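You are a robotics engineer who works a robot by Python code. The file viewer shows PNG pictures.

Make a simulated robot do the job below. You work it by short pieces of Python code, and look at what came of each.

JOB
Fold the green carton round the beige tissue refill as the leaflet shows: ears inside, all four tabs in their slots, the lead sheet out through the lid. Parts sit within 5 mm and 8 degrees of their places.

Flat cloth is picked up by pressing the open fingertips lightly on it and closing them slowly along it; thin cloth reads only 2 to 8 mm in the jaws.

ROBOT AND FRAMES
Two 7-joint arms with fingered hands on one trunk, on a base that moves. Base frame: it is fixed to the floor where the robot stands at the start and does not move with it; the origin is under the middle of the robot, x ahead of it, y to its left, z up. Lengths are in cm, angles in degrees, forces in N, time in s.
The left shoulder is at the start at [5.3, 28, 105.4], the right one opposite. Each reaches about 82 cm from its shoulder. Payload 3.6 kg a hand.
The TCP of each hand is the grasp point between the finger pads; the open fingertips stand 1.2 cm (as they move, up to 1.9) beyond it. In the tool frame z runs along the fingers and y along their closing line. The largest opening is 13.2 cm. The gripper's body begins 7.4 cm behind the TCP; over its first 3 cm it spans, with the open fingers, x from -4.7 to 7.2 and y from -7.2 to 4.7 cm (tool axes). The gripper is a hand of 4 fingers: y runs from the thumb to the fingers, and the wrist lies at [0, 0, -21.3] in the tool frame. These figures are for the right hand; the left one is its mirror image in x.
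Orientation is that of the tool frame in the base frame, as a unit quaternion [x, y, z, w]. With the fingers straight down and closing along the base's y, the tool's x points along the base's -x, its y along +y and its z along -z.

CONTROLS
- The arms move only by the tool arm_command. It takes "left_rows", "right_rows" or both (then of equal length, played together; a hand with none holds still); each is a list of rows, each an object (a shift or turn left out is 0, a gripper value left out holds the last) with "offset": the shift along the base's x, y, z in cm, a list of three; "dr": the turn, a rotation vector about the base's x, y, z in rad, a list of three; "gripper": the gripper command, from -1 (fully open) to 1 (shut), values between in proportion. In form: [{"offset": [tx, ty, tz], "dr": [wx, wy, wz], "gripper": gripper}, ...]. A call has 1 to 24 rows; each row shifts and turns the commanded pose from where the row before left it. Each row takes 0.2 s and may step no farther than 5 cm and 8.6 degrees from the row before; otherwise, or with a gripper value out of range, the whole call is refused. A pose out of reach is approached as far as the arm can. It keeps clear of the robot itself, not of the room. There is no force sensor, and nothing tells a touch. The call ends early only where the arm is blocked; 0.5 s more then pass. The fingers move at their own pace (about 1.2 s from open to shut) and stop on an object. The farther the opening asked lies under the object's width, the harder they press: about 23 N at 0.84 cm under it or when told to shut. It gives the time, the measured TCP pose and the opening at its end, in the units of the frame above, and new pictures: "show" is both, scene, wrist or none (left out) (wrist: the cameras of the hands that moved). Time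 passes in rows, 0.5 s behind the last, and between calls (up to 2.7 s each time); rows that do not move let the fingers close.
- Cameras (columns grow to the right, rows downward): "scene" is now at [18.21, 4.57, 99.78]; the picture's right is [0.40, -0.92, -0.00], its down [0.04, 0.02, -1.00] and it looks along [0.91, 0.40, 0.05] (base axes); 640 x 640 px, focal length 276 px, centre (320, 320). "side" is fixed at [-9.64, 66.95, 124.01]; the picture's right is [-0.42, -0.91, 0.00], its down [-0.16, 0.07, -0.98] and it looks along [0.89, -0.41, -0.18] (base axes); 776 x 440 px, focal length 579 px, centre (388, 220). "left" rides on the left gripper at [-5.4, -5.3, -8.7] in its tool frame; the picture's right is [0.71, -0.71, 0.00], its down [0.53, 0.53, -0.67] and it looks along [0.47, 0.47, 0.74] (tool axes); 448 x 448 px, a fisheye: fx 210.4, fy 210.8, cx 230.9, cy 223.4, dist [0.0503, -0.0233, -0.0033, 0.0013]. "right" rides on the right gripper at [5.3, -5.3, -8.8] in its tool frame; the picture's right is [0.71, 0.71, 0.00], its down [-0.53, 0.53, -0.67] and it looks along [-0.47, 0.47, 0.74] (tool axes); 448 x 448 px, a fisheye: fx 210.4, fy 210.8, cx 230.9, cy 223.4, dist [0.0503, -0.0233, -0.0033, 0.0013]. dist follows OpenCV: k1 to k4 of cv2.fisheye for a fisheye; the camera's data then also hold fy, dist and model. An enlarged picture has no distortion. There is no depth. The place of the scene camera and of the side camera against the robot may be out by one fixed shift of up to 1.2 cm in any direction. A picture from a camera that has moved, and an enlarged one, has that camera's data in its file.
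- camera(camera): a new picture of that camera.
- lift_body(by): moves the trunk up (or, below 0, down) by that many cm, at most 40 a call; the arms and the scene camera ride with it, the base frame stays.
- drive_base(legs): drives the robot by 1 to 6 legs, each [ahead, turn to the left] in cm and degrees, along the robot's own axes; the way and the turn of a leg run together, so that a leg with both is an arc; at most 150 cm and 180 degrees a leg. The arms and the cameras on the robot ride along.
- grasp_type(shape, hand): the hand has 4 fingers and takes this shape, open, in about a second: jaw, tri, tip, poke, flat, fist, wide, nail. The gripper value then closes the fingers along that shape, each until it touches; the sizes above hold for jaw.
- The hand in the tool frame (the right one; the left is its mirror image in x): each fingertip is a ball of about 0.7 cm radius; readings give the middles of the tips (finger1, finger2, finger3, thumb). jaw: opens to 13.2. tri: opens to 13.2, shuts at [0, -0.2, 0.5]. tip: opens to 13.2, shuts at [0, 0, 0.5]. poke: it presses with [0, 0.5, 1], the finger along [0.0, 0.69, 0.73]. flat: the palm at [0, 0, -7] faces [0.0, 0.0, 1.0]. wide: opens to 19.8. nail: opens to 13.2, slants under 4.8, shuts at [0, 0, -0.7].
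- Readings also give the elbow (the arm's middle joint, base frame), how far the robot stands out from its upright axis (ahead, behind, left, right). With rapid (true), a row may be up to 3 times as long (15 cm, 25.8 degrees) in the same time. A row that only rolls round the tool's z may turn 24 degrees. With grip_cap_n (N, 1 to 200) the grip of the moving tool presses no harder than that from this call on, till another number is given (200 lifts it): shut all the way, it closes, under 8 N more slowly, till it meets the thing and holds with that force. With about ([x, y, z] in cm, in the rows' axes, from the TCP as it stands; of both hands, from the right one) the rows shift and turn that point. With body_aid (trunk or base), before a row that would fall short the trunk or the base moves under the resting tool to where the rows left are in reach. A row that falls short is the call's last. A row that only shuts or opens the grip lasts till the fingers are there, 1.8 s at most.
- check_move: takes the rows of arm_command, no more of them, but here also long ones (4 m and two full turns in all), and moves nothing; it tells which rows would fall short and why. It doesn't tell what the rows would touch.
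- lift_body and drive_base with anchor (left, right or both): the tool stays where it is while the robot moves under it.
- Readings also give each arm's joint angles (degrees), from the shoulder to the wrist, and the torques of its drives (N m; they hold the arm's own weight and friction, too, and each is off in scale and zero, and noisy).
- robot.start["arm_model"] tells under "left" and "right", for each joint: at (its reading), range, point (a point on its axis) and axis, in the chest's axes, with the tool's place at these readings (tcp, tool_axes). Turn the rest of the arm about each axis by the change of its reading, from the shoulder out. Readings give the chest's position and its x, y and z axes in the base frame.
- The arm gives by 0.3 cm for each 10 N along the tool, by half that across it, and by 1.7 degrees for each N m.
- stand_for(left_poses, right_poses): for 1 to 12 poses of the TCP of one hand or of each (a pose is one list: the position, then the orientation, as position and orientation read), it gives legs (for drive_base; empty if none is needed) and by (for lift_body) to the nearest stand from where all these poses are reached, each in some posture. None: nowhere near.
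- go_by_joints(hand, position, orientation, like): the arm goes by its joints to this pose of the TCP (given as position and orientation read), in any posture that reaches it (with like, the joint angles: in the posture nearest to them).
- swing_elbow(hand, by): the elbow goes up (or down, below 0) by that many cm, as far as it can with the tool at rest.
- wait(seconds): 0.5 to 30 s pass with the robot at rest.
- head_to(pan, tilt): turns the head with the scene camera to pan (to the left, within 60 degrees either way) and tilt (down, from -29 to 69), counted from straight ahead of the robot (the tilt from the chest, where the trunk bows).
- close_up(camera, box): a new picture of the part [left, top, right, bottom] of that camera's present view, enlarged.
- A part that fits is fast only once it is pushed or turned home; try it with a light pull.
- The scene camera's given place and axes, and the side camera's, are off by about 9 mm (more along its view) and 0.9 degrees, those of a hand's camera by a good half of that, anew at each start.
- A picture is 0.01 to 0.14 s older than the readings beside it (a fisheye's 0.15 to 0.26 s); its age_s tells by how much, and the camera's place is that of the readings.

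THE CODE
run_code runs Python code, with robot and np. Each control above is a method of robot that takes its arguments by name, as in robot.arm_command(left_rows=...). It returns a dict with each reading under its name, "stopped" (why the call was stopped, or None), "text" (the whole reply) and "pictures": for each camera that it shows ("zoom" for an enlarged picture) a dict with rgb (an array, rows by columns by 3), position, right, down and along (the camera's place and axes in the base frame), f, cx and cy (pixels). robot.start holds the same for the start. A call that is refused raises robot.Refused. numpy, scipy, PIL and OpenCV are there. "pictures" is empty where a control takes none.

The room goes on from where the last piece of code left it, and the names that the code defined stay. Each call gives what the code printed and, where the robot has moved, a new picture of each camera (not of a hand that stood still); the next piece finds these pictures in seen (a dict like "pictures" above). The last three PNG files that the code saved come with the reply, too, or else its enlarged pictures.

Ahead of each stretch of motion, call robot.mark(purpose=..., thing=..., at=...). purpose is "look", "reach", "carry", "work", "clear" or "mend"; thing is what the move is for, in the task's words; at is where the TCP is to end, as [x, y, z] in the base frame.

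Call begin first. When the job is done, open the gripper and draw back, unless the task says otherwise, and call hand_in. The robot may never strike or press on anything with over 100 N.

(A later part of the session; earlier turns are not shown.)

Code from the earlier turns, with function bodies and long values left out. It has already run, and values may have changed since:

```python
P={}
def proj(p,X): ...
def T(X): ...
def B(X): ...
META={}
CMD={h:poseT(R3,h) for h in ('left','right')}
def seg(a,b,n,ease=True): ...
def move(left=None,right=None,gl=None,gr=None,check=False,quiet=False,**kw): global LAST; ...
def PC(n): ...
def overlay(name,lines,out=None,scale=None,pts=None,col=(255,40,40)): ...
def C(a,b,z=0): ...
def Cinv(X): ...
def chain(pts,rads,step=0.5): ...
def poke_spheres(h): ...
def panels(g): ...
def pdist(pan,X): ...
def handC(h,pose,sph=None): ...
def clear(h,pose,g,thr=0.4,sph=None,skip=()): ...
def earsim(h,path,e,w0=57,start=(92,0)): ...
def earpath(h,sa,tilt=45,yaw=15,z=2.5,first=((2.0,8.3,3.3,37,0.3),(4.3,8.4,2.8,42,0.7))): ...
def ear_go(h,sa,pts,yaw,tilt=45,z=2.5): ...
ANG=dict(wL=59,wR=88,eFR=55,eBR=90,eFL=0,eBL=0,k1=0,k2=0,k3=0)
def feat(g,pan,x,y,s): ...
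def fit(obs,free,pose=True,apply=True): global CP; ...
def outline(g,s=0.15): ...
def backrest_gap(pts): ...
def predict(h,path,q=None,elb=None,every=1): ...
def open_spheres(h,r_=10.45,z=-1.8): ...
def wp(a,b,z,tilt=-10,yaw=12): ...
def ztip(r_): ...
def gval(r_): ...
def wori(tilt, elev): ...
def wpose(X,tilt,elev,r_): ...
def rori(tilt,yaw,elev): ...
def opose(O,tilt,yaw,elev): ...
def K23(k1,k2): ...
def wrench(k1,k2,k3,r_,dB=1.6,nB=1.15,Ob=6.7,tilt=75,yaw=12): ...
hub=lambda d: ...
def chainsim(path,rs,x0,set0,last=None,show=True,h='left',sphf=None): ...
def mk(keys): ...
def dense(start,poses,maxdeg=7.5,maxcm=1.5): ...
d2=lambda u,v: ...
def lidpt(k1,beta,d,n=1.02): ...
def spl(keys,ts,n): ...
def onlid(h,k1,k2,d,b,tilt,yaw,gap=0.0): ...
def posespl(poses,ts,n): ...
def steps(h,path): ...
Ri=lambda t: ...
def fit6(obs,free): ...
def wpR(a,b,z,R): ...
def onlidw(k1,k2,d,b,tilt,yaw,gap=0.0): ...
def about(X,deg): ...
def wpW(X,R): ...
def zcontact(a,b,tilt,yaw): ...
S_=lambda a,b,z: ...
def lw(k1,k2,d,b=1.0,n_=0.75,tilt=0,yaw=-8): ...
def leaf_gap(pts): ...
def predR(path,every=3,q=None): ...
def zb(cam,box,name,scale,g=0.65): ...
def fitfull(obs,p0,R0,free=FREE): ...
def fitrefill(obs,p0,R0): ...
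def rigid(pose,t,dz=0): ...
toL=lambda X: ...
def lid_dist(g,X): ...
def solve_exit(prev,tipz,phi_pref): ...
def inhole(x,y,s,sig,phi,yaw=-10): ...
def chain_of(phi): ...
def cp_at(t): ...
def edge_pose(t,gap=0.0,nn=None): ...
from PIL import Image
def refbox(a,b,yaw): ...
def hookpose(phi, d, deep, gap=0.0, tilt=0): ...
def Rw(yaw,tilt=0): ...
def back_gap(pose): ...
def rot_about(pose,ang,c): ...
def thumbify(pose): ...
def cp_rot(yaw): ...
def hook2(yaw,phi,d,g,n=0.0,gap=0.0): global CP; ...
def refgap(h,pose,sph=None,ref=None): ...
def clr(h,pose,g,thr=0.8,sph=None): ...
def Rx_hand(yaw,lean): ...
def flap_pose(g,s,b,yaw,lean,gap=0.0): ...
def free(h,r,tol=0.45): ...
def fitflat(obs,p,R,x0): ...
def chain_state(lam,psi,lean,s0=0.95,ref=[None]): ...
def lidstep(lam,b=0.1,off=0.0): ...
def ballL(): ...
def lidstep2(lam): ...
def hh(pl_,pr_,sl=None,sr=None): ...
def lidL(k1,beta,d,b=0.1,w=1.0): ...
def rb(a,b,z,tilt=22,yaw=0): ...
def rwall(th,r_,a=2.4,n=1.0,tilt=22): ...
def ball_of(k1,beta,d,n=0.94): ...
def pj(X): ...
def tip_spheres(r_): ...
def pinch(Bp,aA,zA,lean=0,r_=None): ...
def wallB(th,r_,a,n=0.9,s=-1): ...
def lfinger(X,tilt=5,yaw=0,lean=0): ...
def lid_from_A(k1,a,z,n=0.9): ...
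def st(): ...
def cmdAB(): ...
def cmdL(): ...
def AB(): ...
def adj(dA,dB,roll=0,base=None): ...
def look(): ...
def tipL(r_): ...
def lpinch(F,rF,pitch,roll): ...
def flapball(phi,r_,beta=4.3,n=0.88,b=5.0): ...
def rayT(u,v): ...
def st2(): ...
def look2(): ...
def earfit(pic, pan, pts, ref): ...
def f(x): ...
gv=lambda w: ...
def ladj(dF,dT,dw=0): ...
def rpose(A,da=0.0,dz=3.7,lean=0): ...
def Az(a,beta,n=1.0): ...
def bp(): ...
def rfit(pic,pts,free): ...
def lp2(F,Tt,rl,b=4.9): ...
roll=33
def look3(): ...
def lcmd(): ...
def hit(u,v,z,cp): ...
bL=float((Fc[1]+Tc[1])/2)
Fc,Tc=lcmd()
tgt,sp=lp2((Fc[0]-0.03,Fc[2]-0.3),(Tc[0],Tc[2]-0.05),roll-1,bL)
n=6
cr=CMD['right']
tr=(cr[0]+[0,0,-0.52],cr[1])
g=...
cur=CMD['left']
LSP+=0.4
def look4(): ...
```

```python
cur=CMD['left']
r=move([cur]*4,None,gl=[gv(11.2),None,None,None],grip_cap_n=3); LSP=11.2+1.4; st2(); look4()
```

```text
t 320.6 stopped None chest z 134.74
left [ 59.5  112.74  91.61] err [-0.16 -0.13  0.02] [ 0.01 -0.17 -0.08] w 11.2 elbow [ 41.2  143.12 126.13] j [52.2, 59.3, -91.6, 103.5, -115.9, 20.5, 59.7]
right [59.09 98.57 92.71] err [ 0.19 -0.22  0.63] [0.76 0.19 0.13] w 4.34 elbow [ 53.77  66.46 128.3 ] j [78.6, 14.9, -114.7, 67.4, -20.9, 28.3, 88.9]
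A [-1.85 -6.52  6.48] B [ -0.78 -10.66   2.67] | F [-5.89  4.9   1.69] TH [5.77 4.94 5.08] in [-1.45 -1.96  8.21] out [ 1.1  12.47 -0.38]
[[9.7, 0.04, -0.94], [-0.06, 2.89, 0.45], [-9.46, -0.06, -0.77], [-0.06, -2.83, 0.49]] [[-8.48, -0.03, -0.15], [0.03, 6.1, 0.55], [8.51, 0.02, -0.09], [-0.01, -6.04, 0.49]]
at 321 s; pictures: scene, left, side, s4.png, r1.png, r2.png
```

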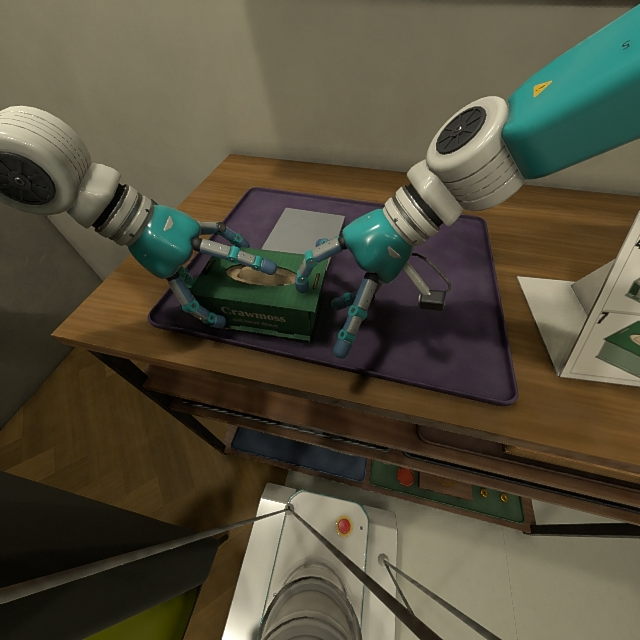

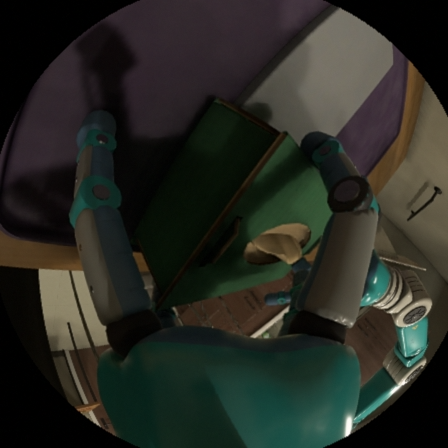

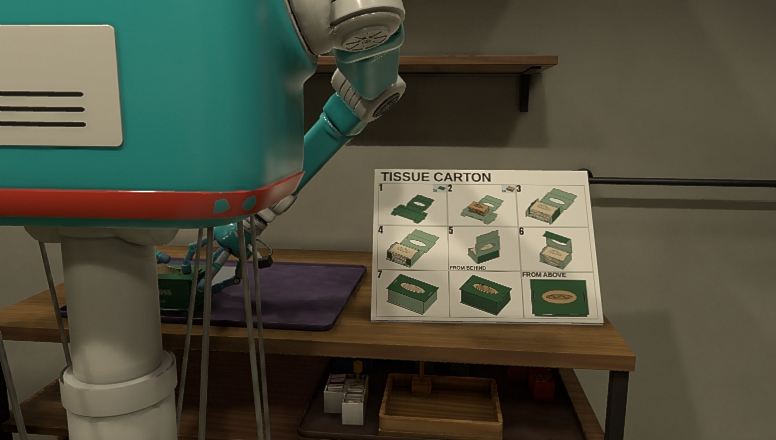

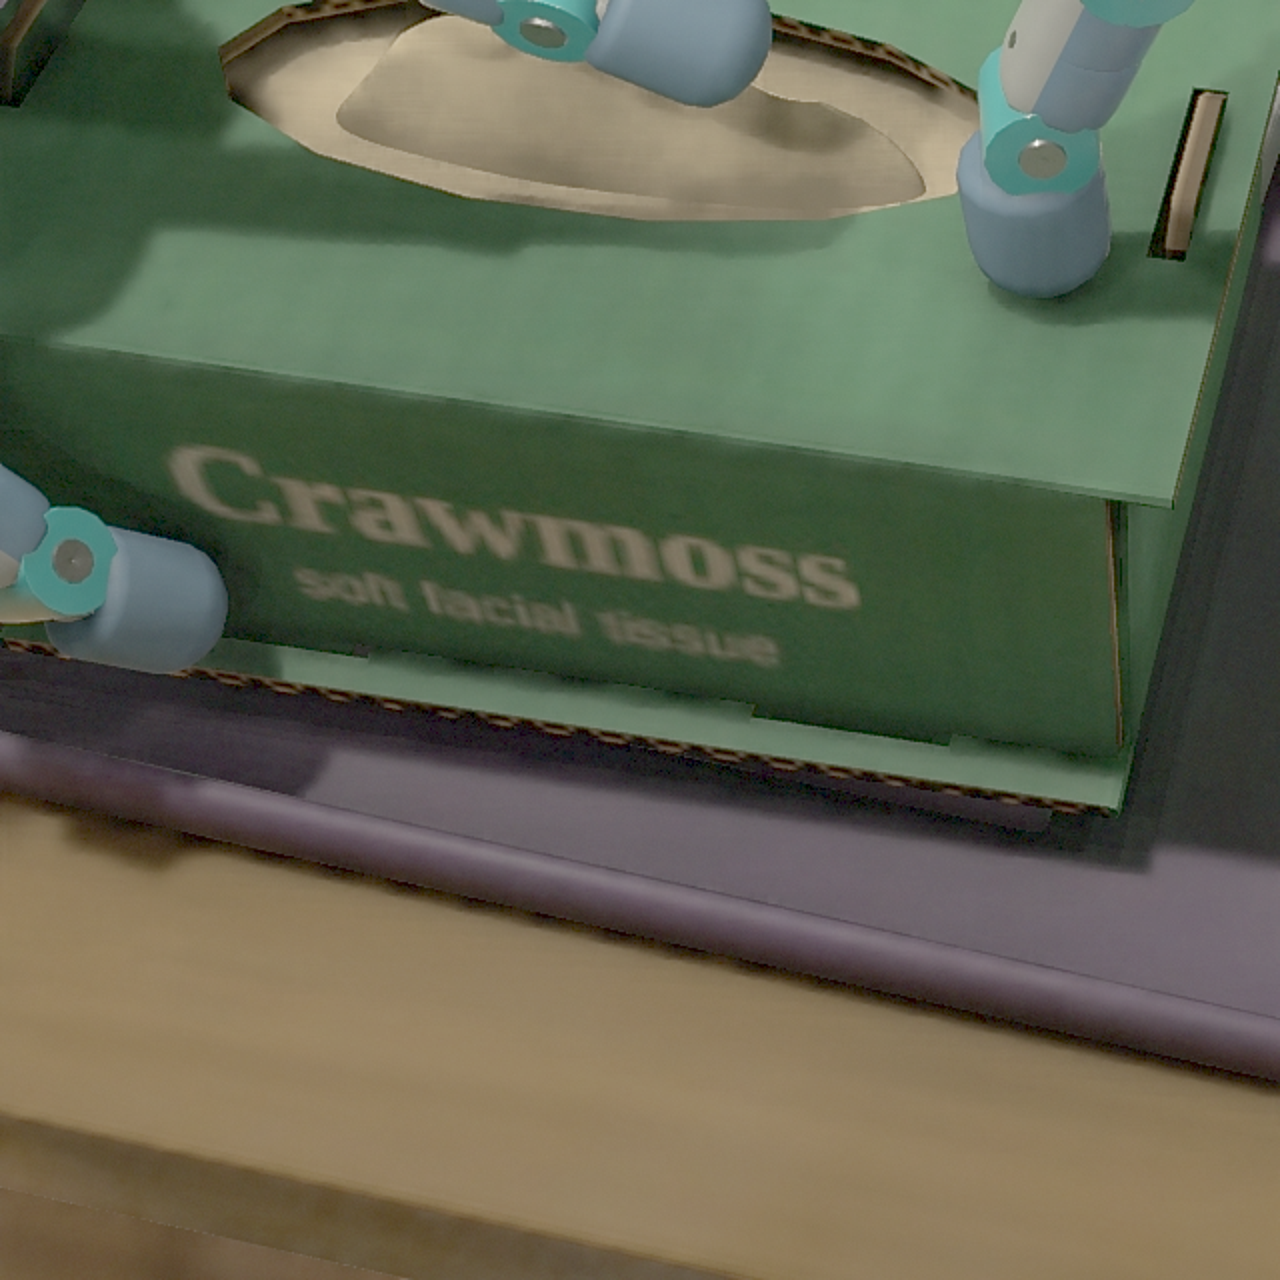

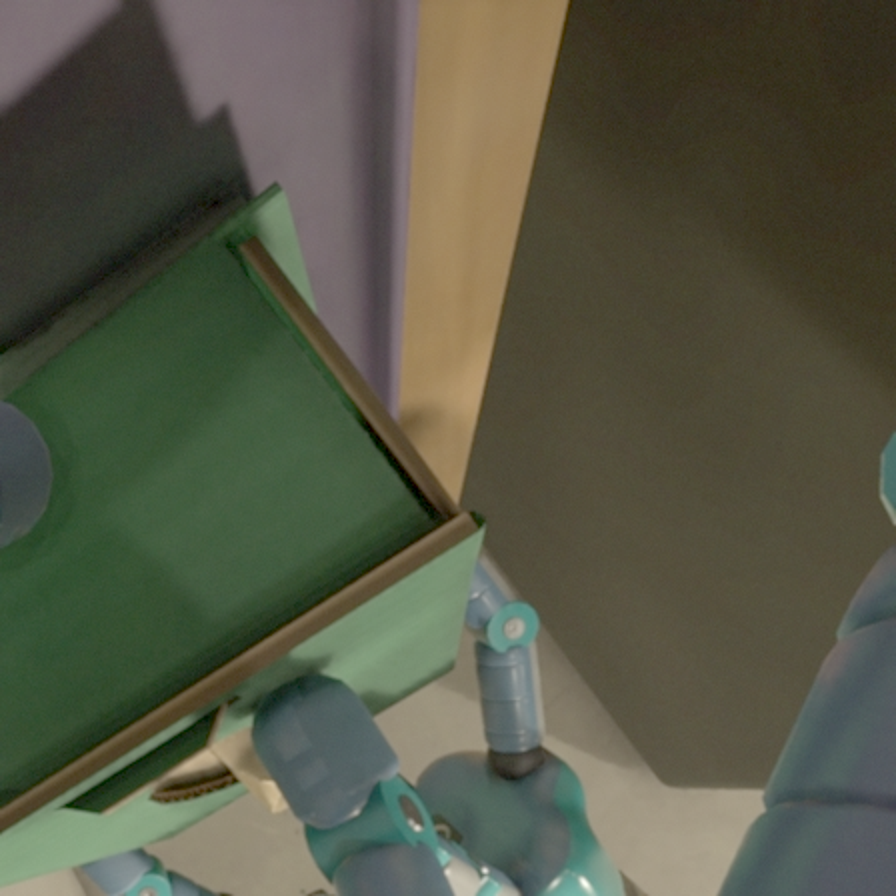

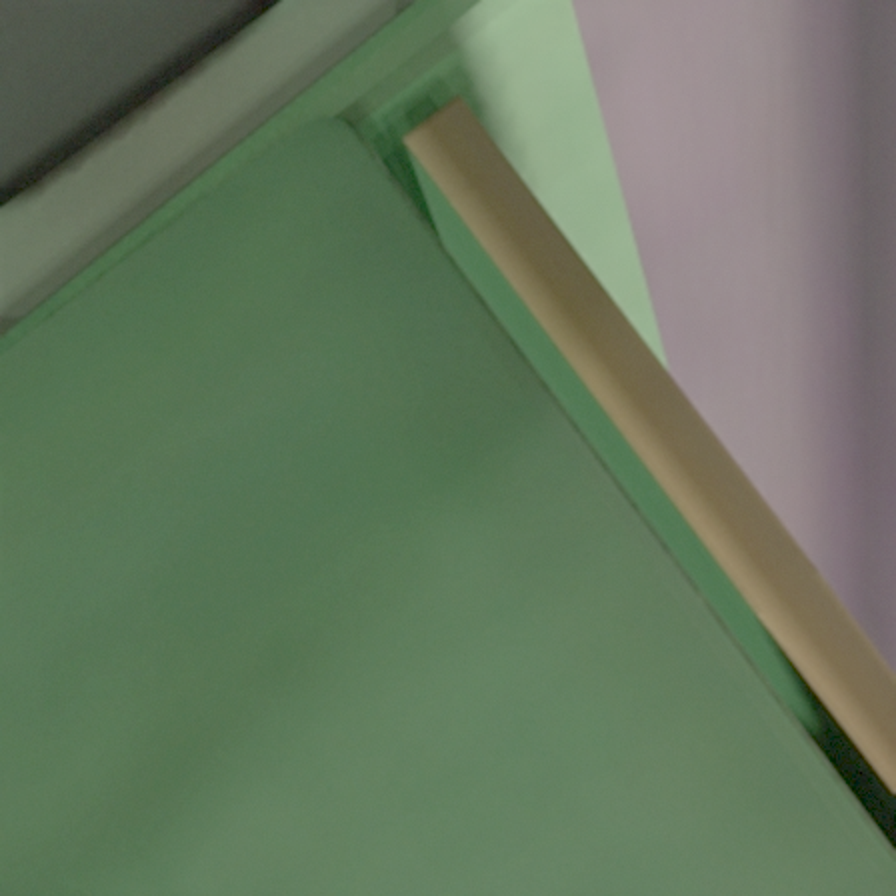

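```python
zb('side',[150,262,215,322],'d1',2,0.45)
zb('scene',[160,235,350,355],'s1',2,0.55)
zb('right',[150,215,270,300],'r3',2,0.45)
```

```text
at 321 s; pictures: d1.png, s1.png, r3.png
```

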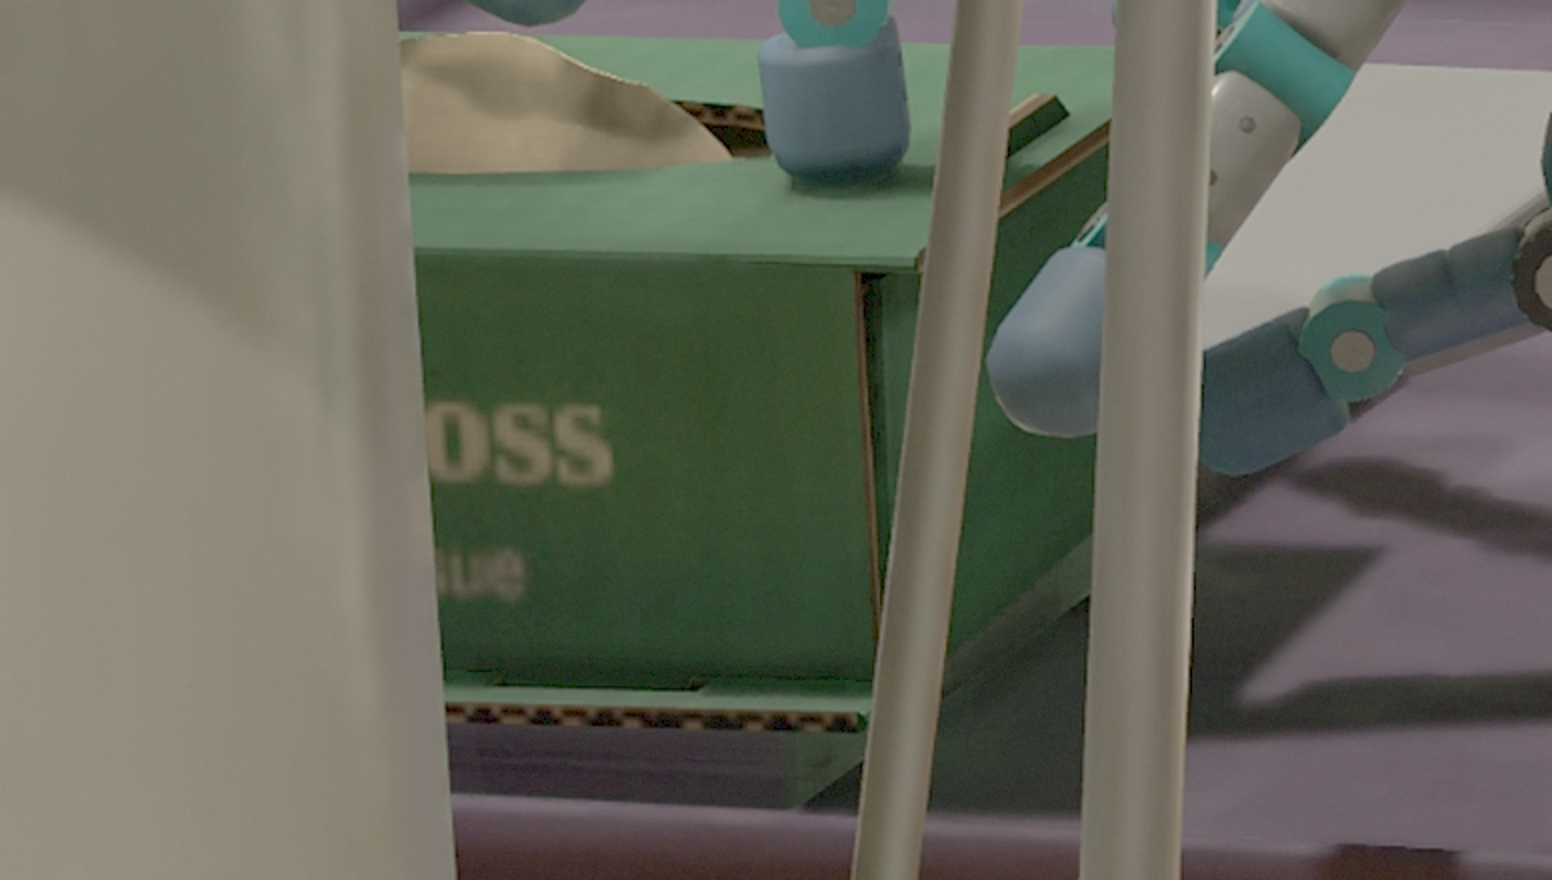

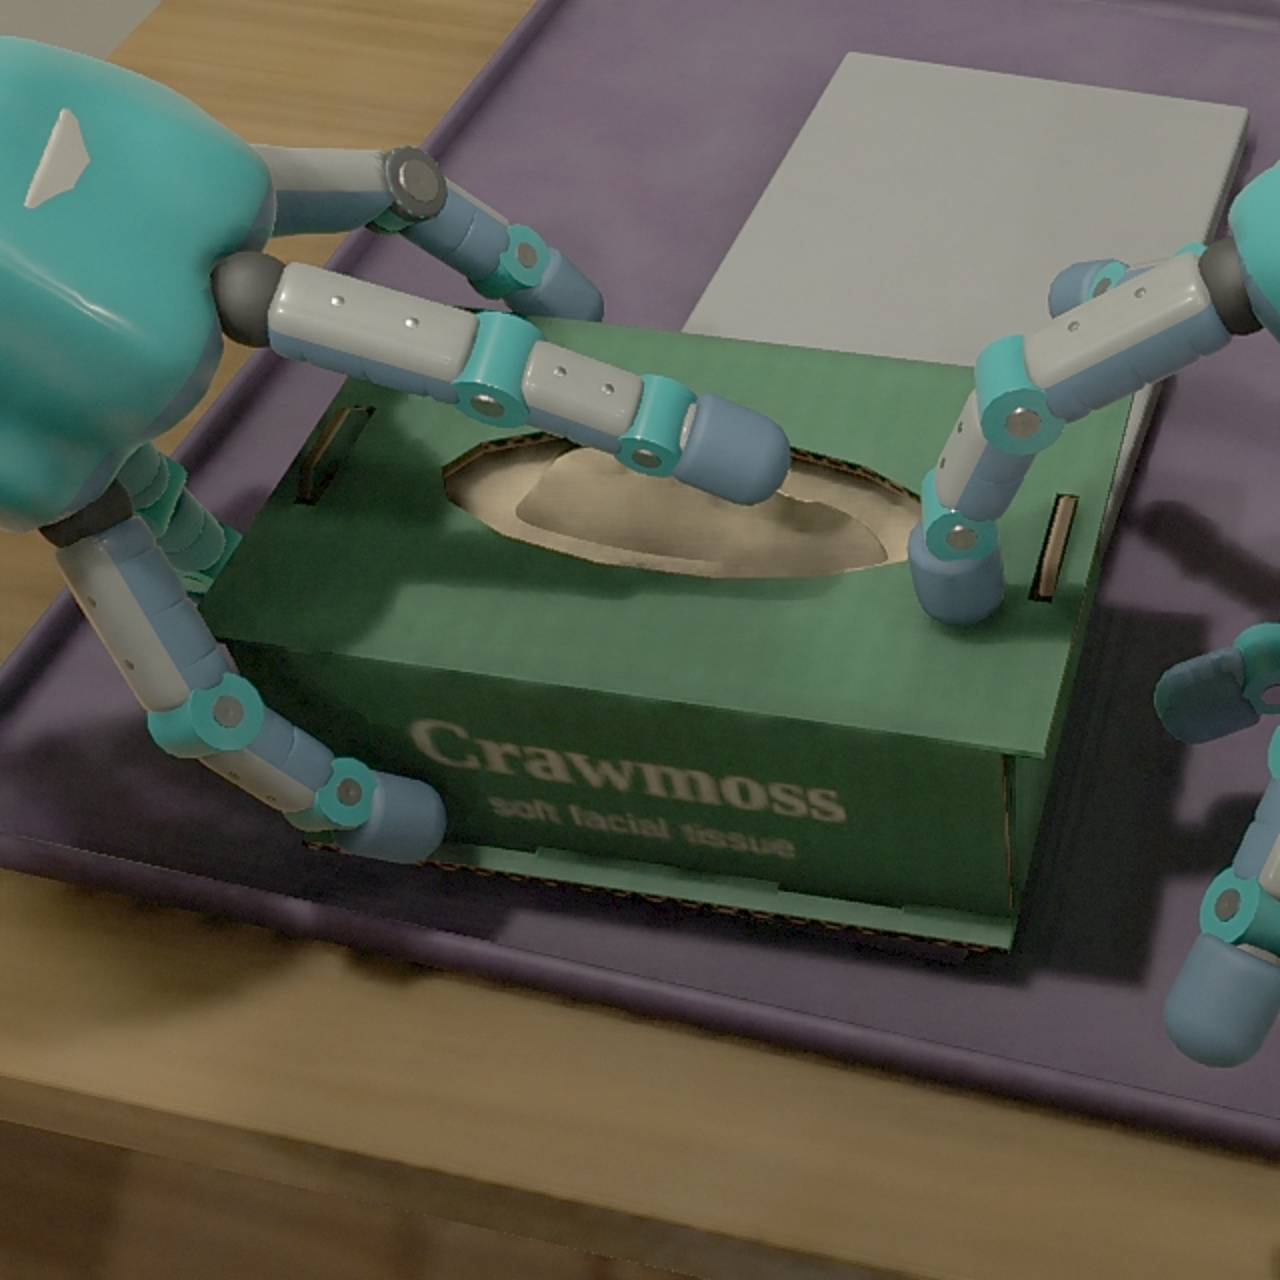

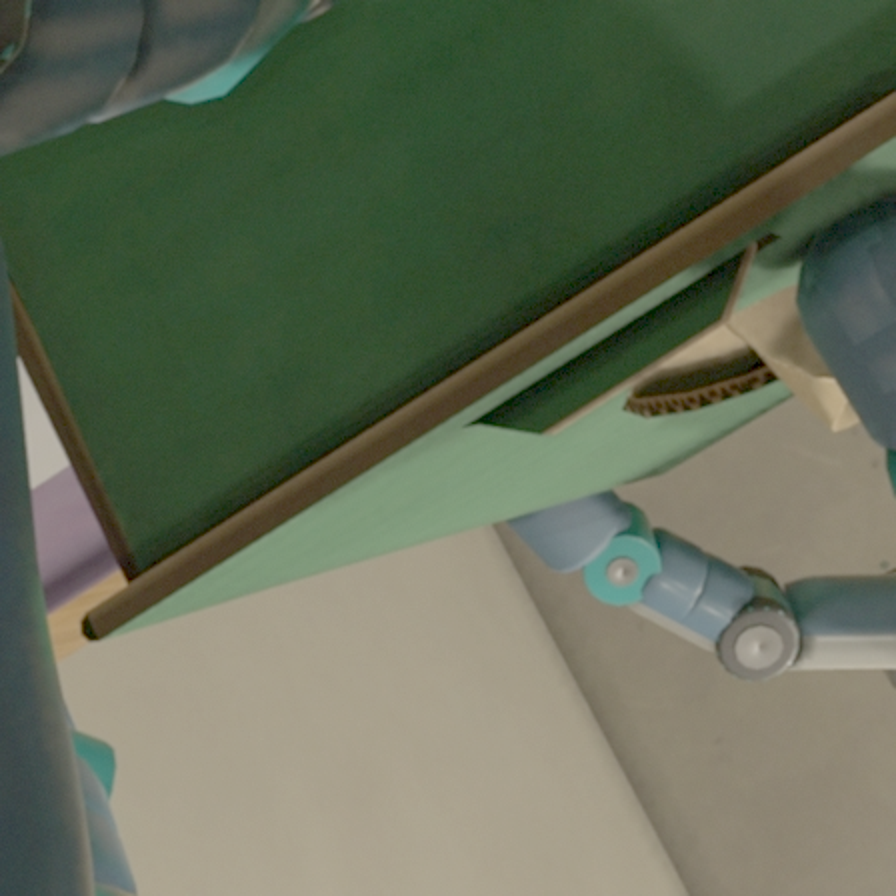

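```python
obs=[('s1','lid',10.47,-8.42,-0.15,1044,750),('s1','flap',5.39,-7.62,-0.15,1009,916),
('s1','base',-5.91,-7.72,-0.15,1011,952),('s1','base',-5.91,7.72,0,304,841),('s1','lid',6.76,7.84,-0.15,296,501),('s1','lid',3.75,7.41,-0.15,376,408),('s1','lid',6.76,-7.84,-0.15,1051,601),('s1','lid',3.75,-7.84,-0.15,1078,497),
('s1','base',-5.4,-5.36,0,902,911),('s1','base',-5.4,-2.67,0,778,893),('s1','base',-5.4,2.67,0,535,855)]
fit(obs,['k1','k2','k3']); bp()
g,off=rfit('r3',[('wR',-0.92,6.2,-0.15,724,322),('wR',0.92,6.2,-0.15,546,432),('lid',6.76,-7.84,-0.15,772,235),('lid',3.75,-7.84,-0.15,470,424),('lid',0,-8.42,-0.15,100,638),('lid',0,-8.42,0.15,88,614)],['k1','k2'])
overlay('r1',outline(ANG,-0.15),out='a',scale=2)
pc=PC('d1')
for X in [(-5.91,-7.72,0),(-5.91,-7.72,-0.3),(-5.4,-5.36,0),(-5.26,-5.36,0),(-5.26,-5.36,0.1),(-5.26,-5.36,0.2),(-5.27,-8.42,5.53),(-5.27,-8.42,5.23),(-5.27,-8.42,5.73)]: print(X,((proj(pc,B(C(*X)))+0.5)*2-0.5).round(1))
```

```text
pose [ 59.9  107.53  87.8    2.71] {'k1': 89.1, 'k2': 89.4, 'k3': 91.1} res [1.2 0.2 1.1 0.7 0.5 1.3 0.  0.7 0.2 0.5 0.3]
beta 1.5 phi 89.6
off [0.15 0.16 0.16] {'k1': np.float64(90.3), 'k2': np.float64(88.5)} beta 1.2 phi 89.9 [2.8 3.8 1.6 1.3 1.1 4.7]
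(-5.91, -7.72, 0) [863.6 715.3]
(-5.91, -7.72, -0.3) [865.  738.3]
(-5.4, -5.36, 0) [695.3 697.1]
(-5.26, -5.36, 0) [700.  693.4]
(-5.26, -5.36, 0.1) [699.5 685.8]
(-5.26, -5.36, 0.2) [699.  678.2]
(-5.27, -8.42, 5.53) [913.6 274.4]
(-5.27, -8.42, 5.23) [915.  297.7]
(-5.27, -8.42, 5.73) [912.7 258.9]
at 321 s; pictures: a.png
```

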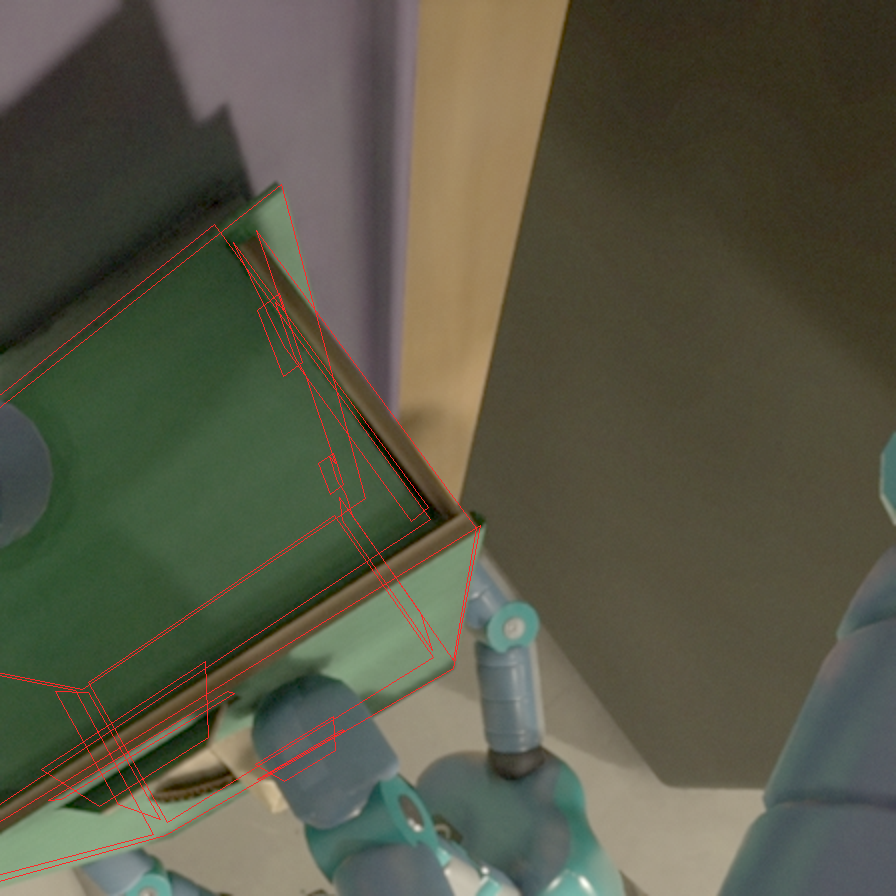

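```python
p=robot.close_up(camera='side',box=[135,262,264,335])['pictures']['zoom']; P['d2']=p; META['d2']=('side','d2'); pc=PC('d2')
im=p['rgb'].astype(float); print(im.shape)
def prof(X0,X1,n=31,w=0.6):
    out=[]
    from scipy.ndimage import map_coordinates as mc
    for t in np.linspace(0,1,n):
        X=np.array(X0)*(1-t)+np.array(X1)*t; vals=[]
        for db in np.linspace(-w,w,9):
            u,v=proj(pc,B(C(X[0],X[1]+db,X[2]))); vals.append([mc(im[...,k],[[v],[u]],order=1)[0] for k in range(3)])
        out.append(np.mean(vals,0))
    return np.array(out).round(0).astype(int)
zs_=np.linspace(-0.7,0.8,31)
a_=prof((-5.26,-4.0,-0.7),(-5.26,-4.0,0.8)); b_=prof((-5.26,-6.5,-0.7),(-5.26,-6.5,0.8),w=0.5)
for z,x,y in zip(zs_,a_,b_): print(round(z,2),x,y)
zs_=np.linspace(5.0,6.3,27); a_=prof((5.3,-7.6,5.0),(5.3,-7.6,6.3),27,0.3); b_=prof((-5.27,-8.1,5.0),(-5.27,-8.1,6.3),27,0.1)
for z,x,y in zip(zs_,a_,b_): print(round(z,2),x,y)
```

```text
(440, 776, 3)
-0.7 [7 5 6] [ 9 11  8]
-0.65 [9 7 8] [10 11  8]
-0.6 [10  8  9] [10 12  8]
-0.55 [11  9 10] [11 13  9]
-0.5 [13 10 10] [12 13  9]
-0.45 [12  8  7] [11 10  6]
-0.4 [10  6  4] [11  7  4]
-0.35 [8 5 2] [8 5 3]
-0.3 [8 4 2] [8 5 2]
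-0.25 [13  7  3] [12  8  3]
-0.2 [23 21 11] [21 20 11]
-0.15 [36 45 31] [34 43 29]
-0.1 [33 47 31] [31 44 29]
-0.05 [32 46 31] [27 39 25]
0.0 [30 41 29] [16 25 14]
0.05 [ 4 11  4] [ 7 15  6]
0.1 [2 6 2] [ 5 11  4]
0.15 [2 6 2] [3 9 3]
0.2 [2 6 2] [3 9 3]
0.25 [2 6 2] [2 6 1]
0.3 [3 7 2] [3 7 3]
0.35 [3 7 3] [3 7 3]
0.4 [3 8 3] [3 7 3]
0.45 [3 8 3] [4 9 3]
0.5 [4 9 4] [ 4 10  4]
0.55 [ 5 10  4] [ 4 11  4]
0.6 [ 5 12  5] [ 5 12  5]
0.65 [ 5 12  5] [ 6 13  5]
0.7 [ 5 12  5] [ 5 13  5]
0.75 [ 5 13  5] [ 6 14  6]
0.8 [ 6 13  5] [ 6 14  6]
5.0 [52 47 38] [ 6 13  5]
5.05 [52 47 38] [ 5 12  4]
5.1 [52 47 38] [ 5 11  5]
5.15 [52 47 37] [ 5 10  4]
5.2 [51 47 37] [ 4 10  3]
5.25 [51 47 37] [ 4 10  4]
5.3 [51 46 37] [ 5 10  4]
5.35 [51 46 37] [ 5 10  4]
5.4 [52 46 37] [4 9 4]
5.45 [52 46 37] [4 8 3]
5.5 [51 46 37] [2 6 2]
5.55 [51 46 37] [3 8 2]
5.6 [51 46 37] [ 7 15  5]
5.65 [51 47 37] [15 27 13]
5.7 [51 46 37] [26 42 25]
5.75 [51 46 37] [28 48 28]
5.8 [51 46 37] [37 59 37]
5.85 [51 46 37] [37 59 37]
5.9 [51 46 36] [36 59 36]
5.95 [51 46 36] [37 59 36]
6.0 [51 46 37] [37 60 37]
6.05 [50 46 36] [37 60 37]
6.1 [50 45 36] [36 59 37]
6.15 [50 45 36] [36 59 37]
6.2 [50 45 35] [35 58 36]
6.25 [50 44 35] [35 57 35]
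6.3 [0 0 0] [34 55 34]
at 321 s; pictures: 696_zoom.png
```

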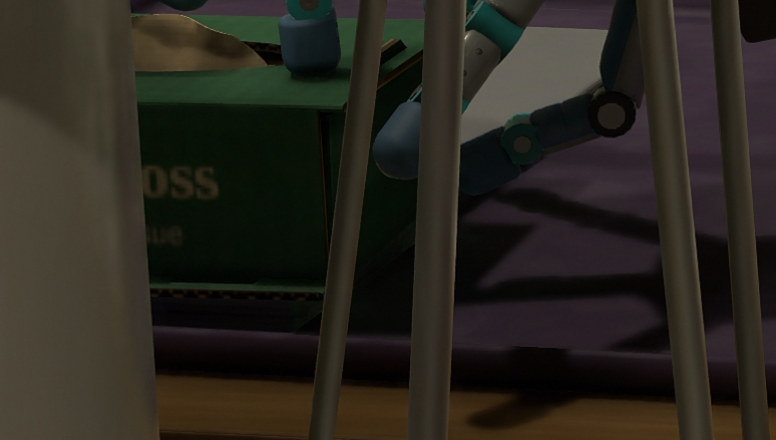

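```python
print(st2())
look4()
```

```text
A [-1.82 -6.51  6.48] B [ -0.74 -10.65   2.67] | F [-5.89  4.89  1.69] TH [5.77 4.97 5.08] in [-1.43 -1.96  8.21] out [ 1.08 12.49 -0.38]
[[9.7, 0.04, -0.94], [-0.06, 2.89, 0.45], [-9.46, -0.06, -0.77], [-0.06, -2.83, 0.49]] [[-8.48, -0.03, -0.15], [0.03, 6.1, 0.55], [8.51, 0.02, -0.09], [-0.01, -6.04, 0.49]]
None
at 321 s; pictures: s4.png, r1.png, r2.png
```

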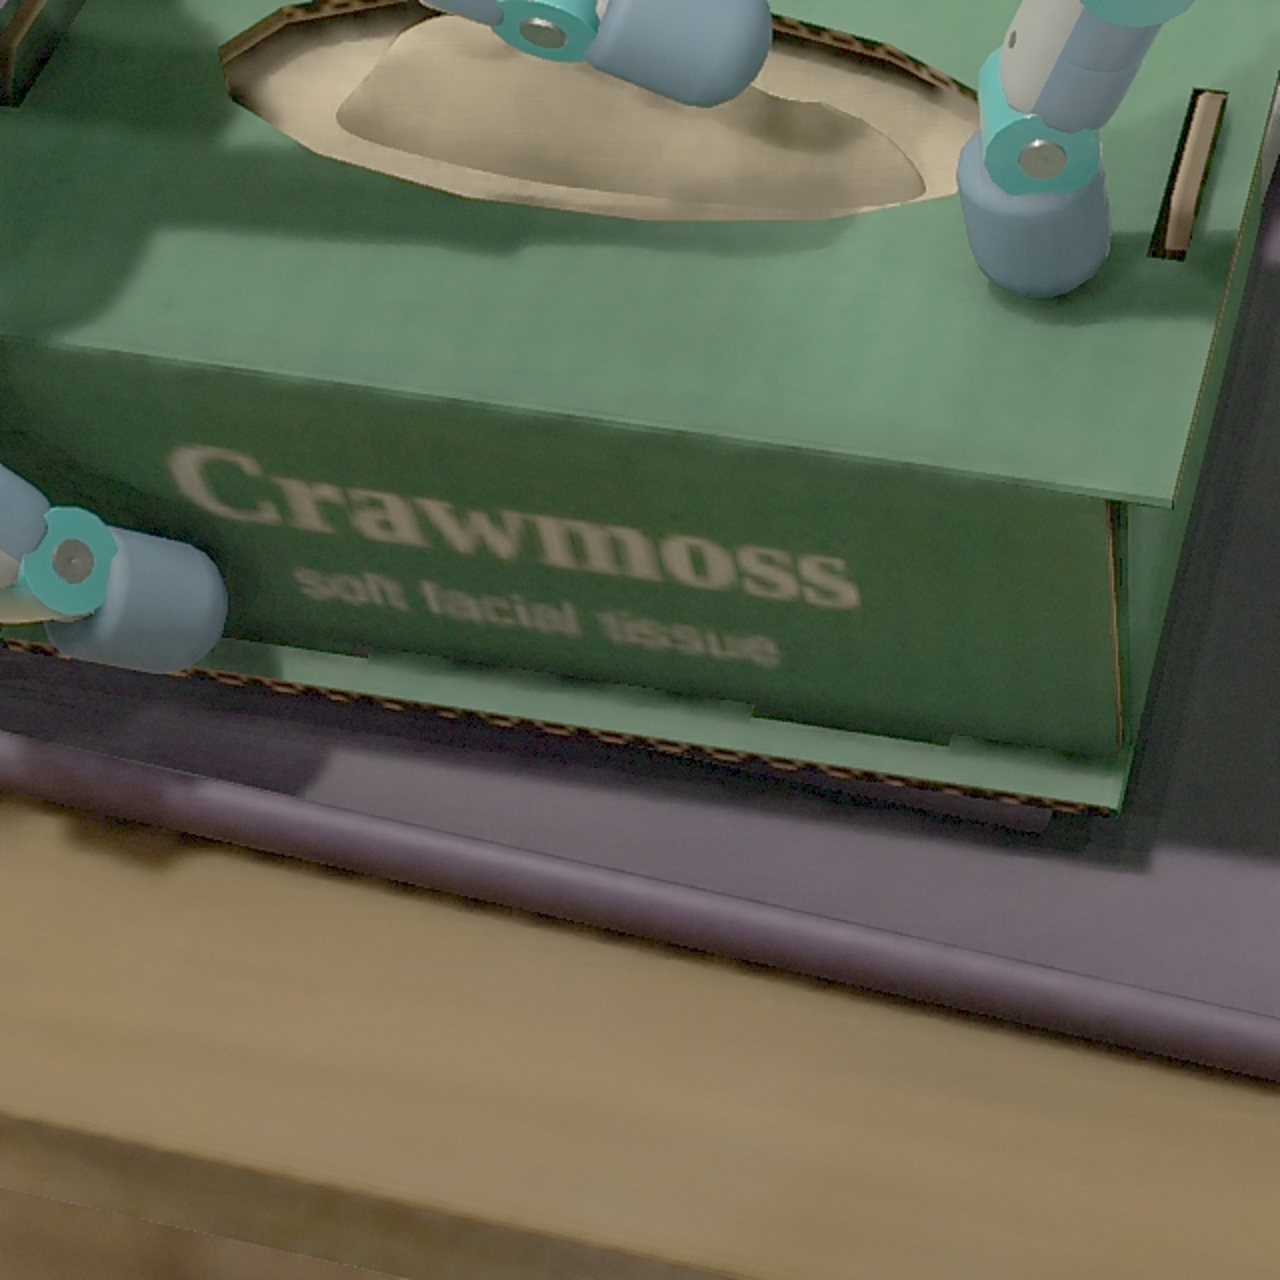

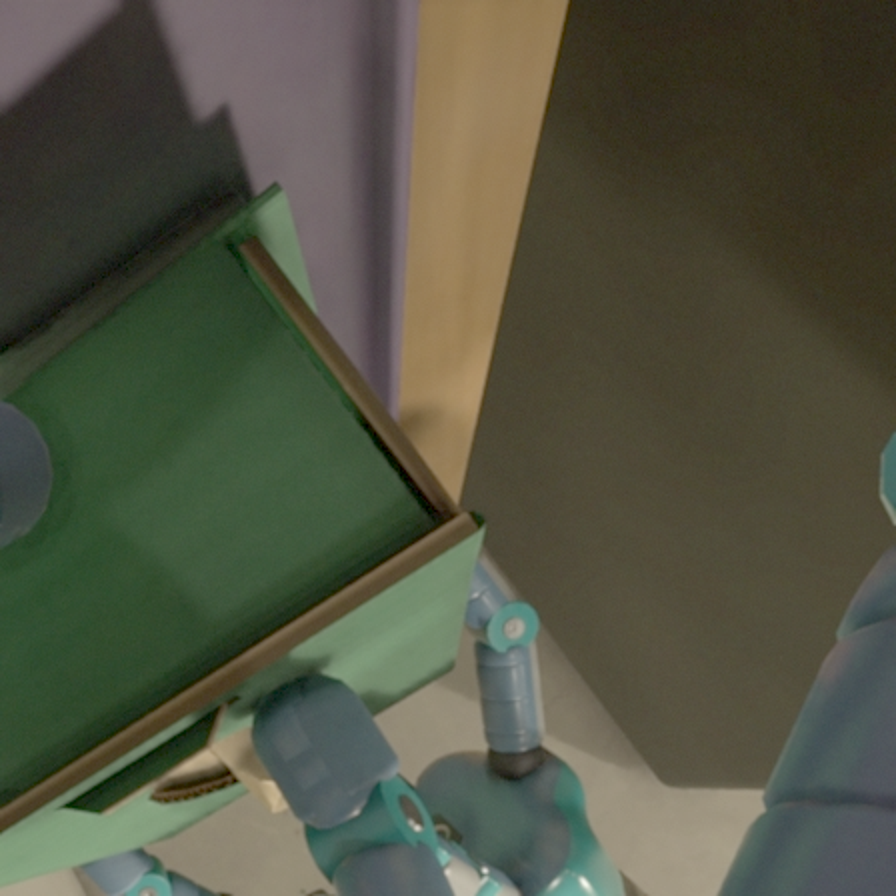

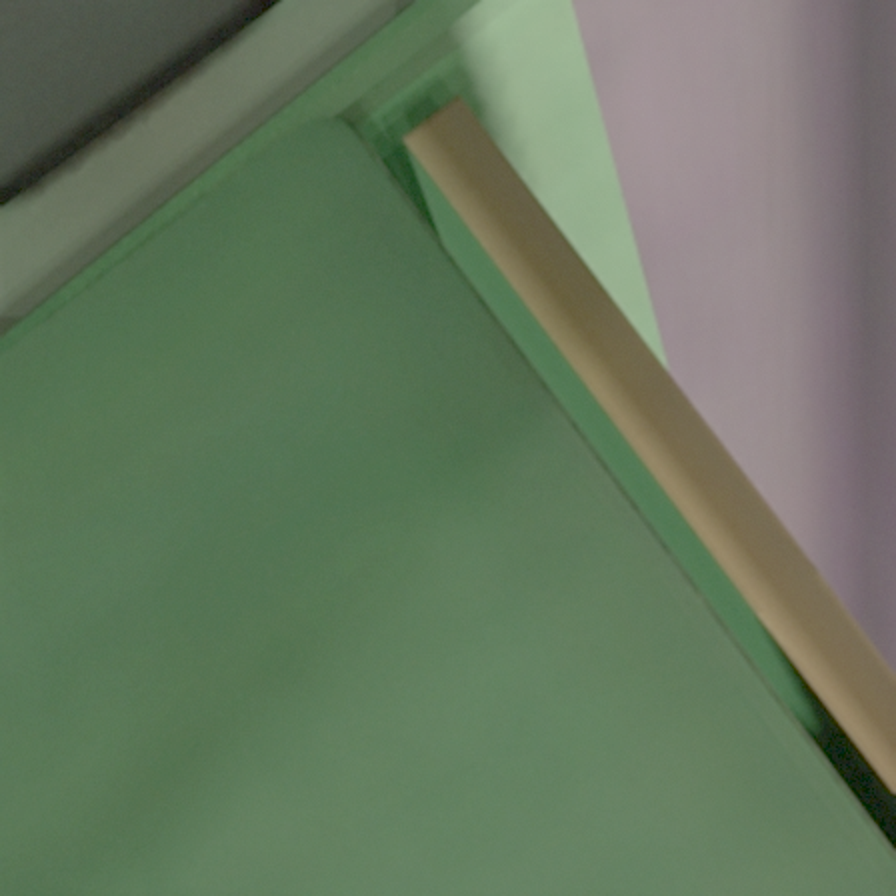

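```python
p,R=CMD['left']
print(lcmd(), Cinv(p).round(2))
robot.mark(purpose='clear',thing='front flap of the green carton',at=list(map(float,B(p+[0,0,0.5]))))
r=move(left=[(p+[0,0,0.25],R),(p+[0,0,0.5],R),(p+[0,0,0.5],R)],gl=[gv(12.0),gv(13.0),gv(13.0)])
st2()
look4()
```

```text
[array([-6.02,  4.86,  1.78]), array([6.1 , 4.89, 5.23])] [0.01 5.34 3.79]
t 322.3 stopped None chest z 134.74
left [ 59.45 112.69  92.18] err [-0.21 -0.17  0.09] [ 0.07 -0.19  0.09] w 13.09 elbow [ 40.91 143.4  126.68] j [52.5, 60.0, -91.3, 104.3, -115.7, 21.0, 59.8]
right [59.09 98.59 92.7 ] err [ 0.19 -0.2   0.62] [0.76 0.19 0.13] w 4.33 elbow [ 53.77  66.46 128.3 ] j [78.6, 14.9, -114.7, 67.4, -20.9, 28.2, 88.9]
A [-1.82 -6.49  6.47] B [ -0.74 -10.63   2.66] | F [-6.92  4.85  1.87] TH [6.76 4.88 5.9 ] in [-1.79 -2.54  9.93] out [ 0.97 13.85  0.26]
[[9.7, 0.04, -0.94], [-0.06, 2.89, 0.45], [-9.46, -0.06, -0.77], [-0.06, -2.83, 0.49]] [[-9.63, -0.02, -0.94], [-0.04, 7.15, 0.62], [9.6, 0.01, -0.83], [0.02, -7.11, 0.57]]
at 322 s; pictures: scene, left, side, s4.png, r1.png, r2.png
```

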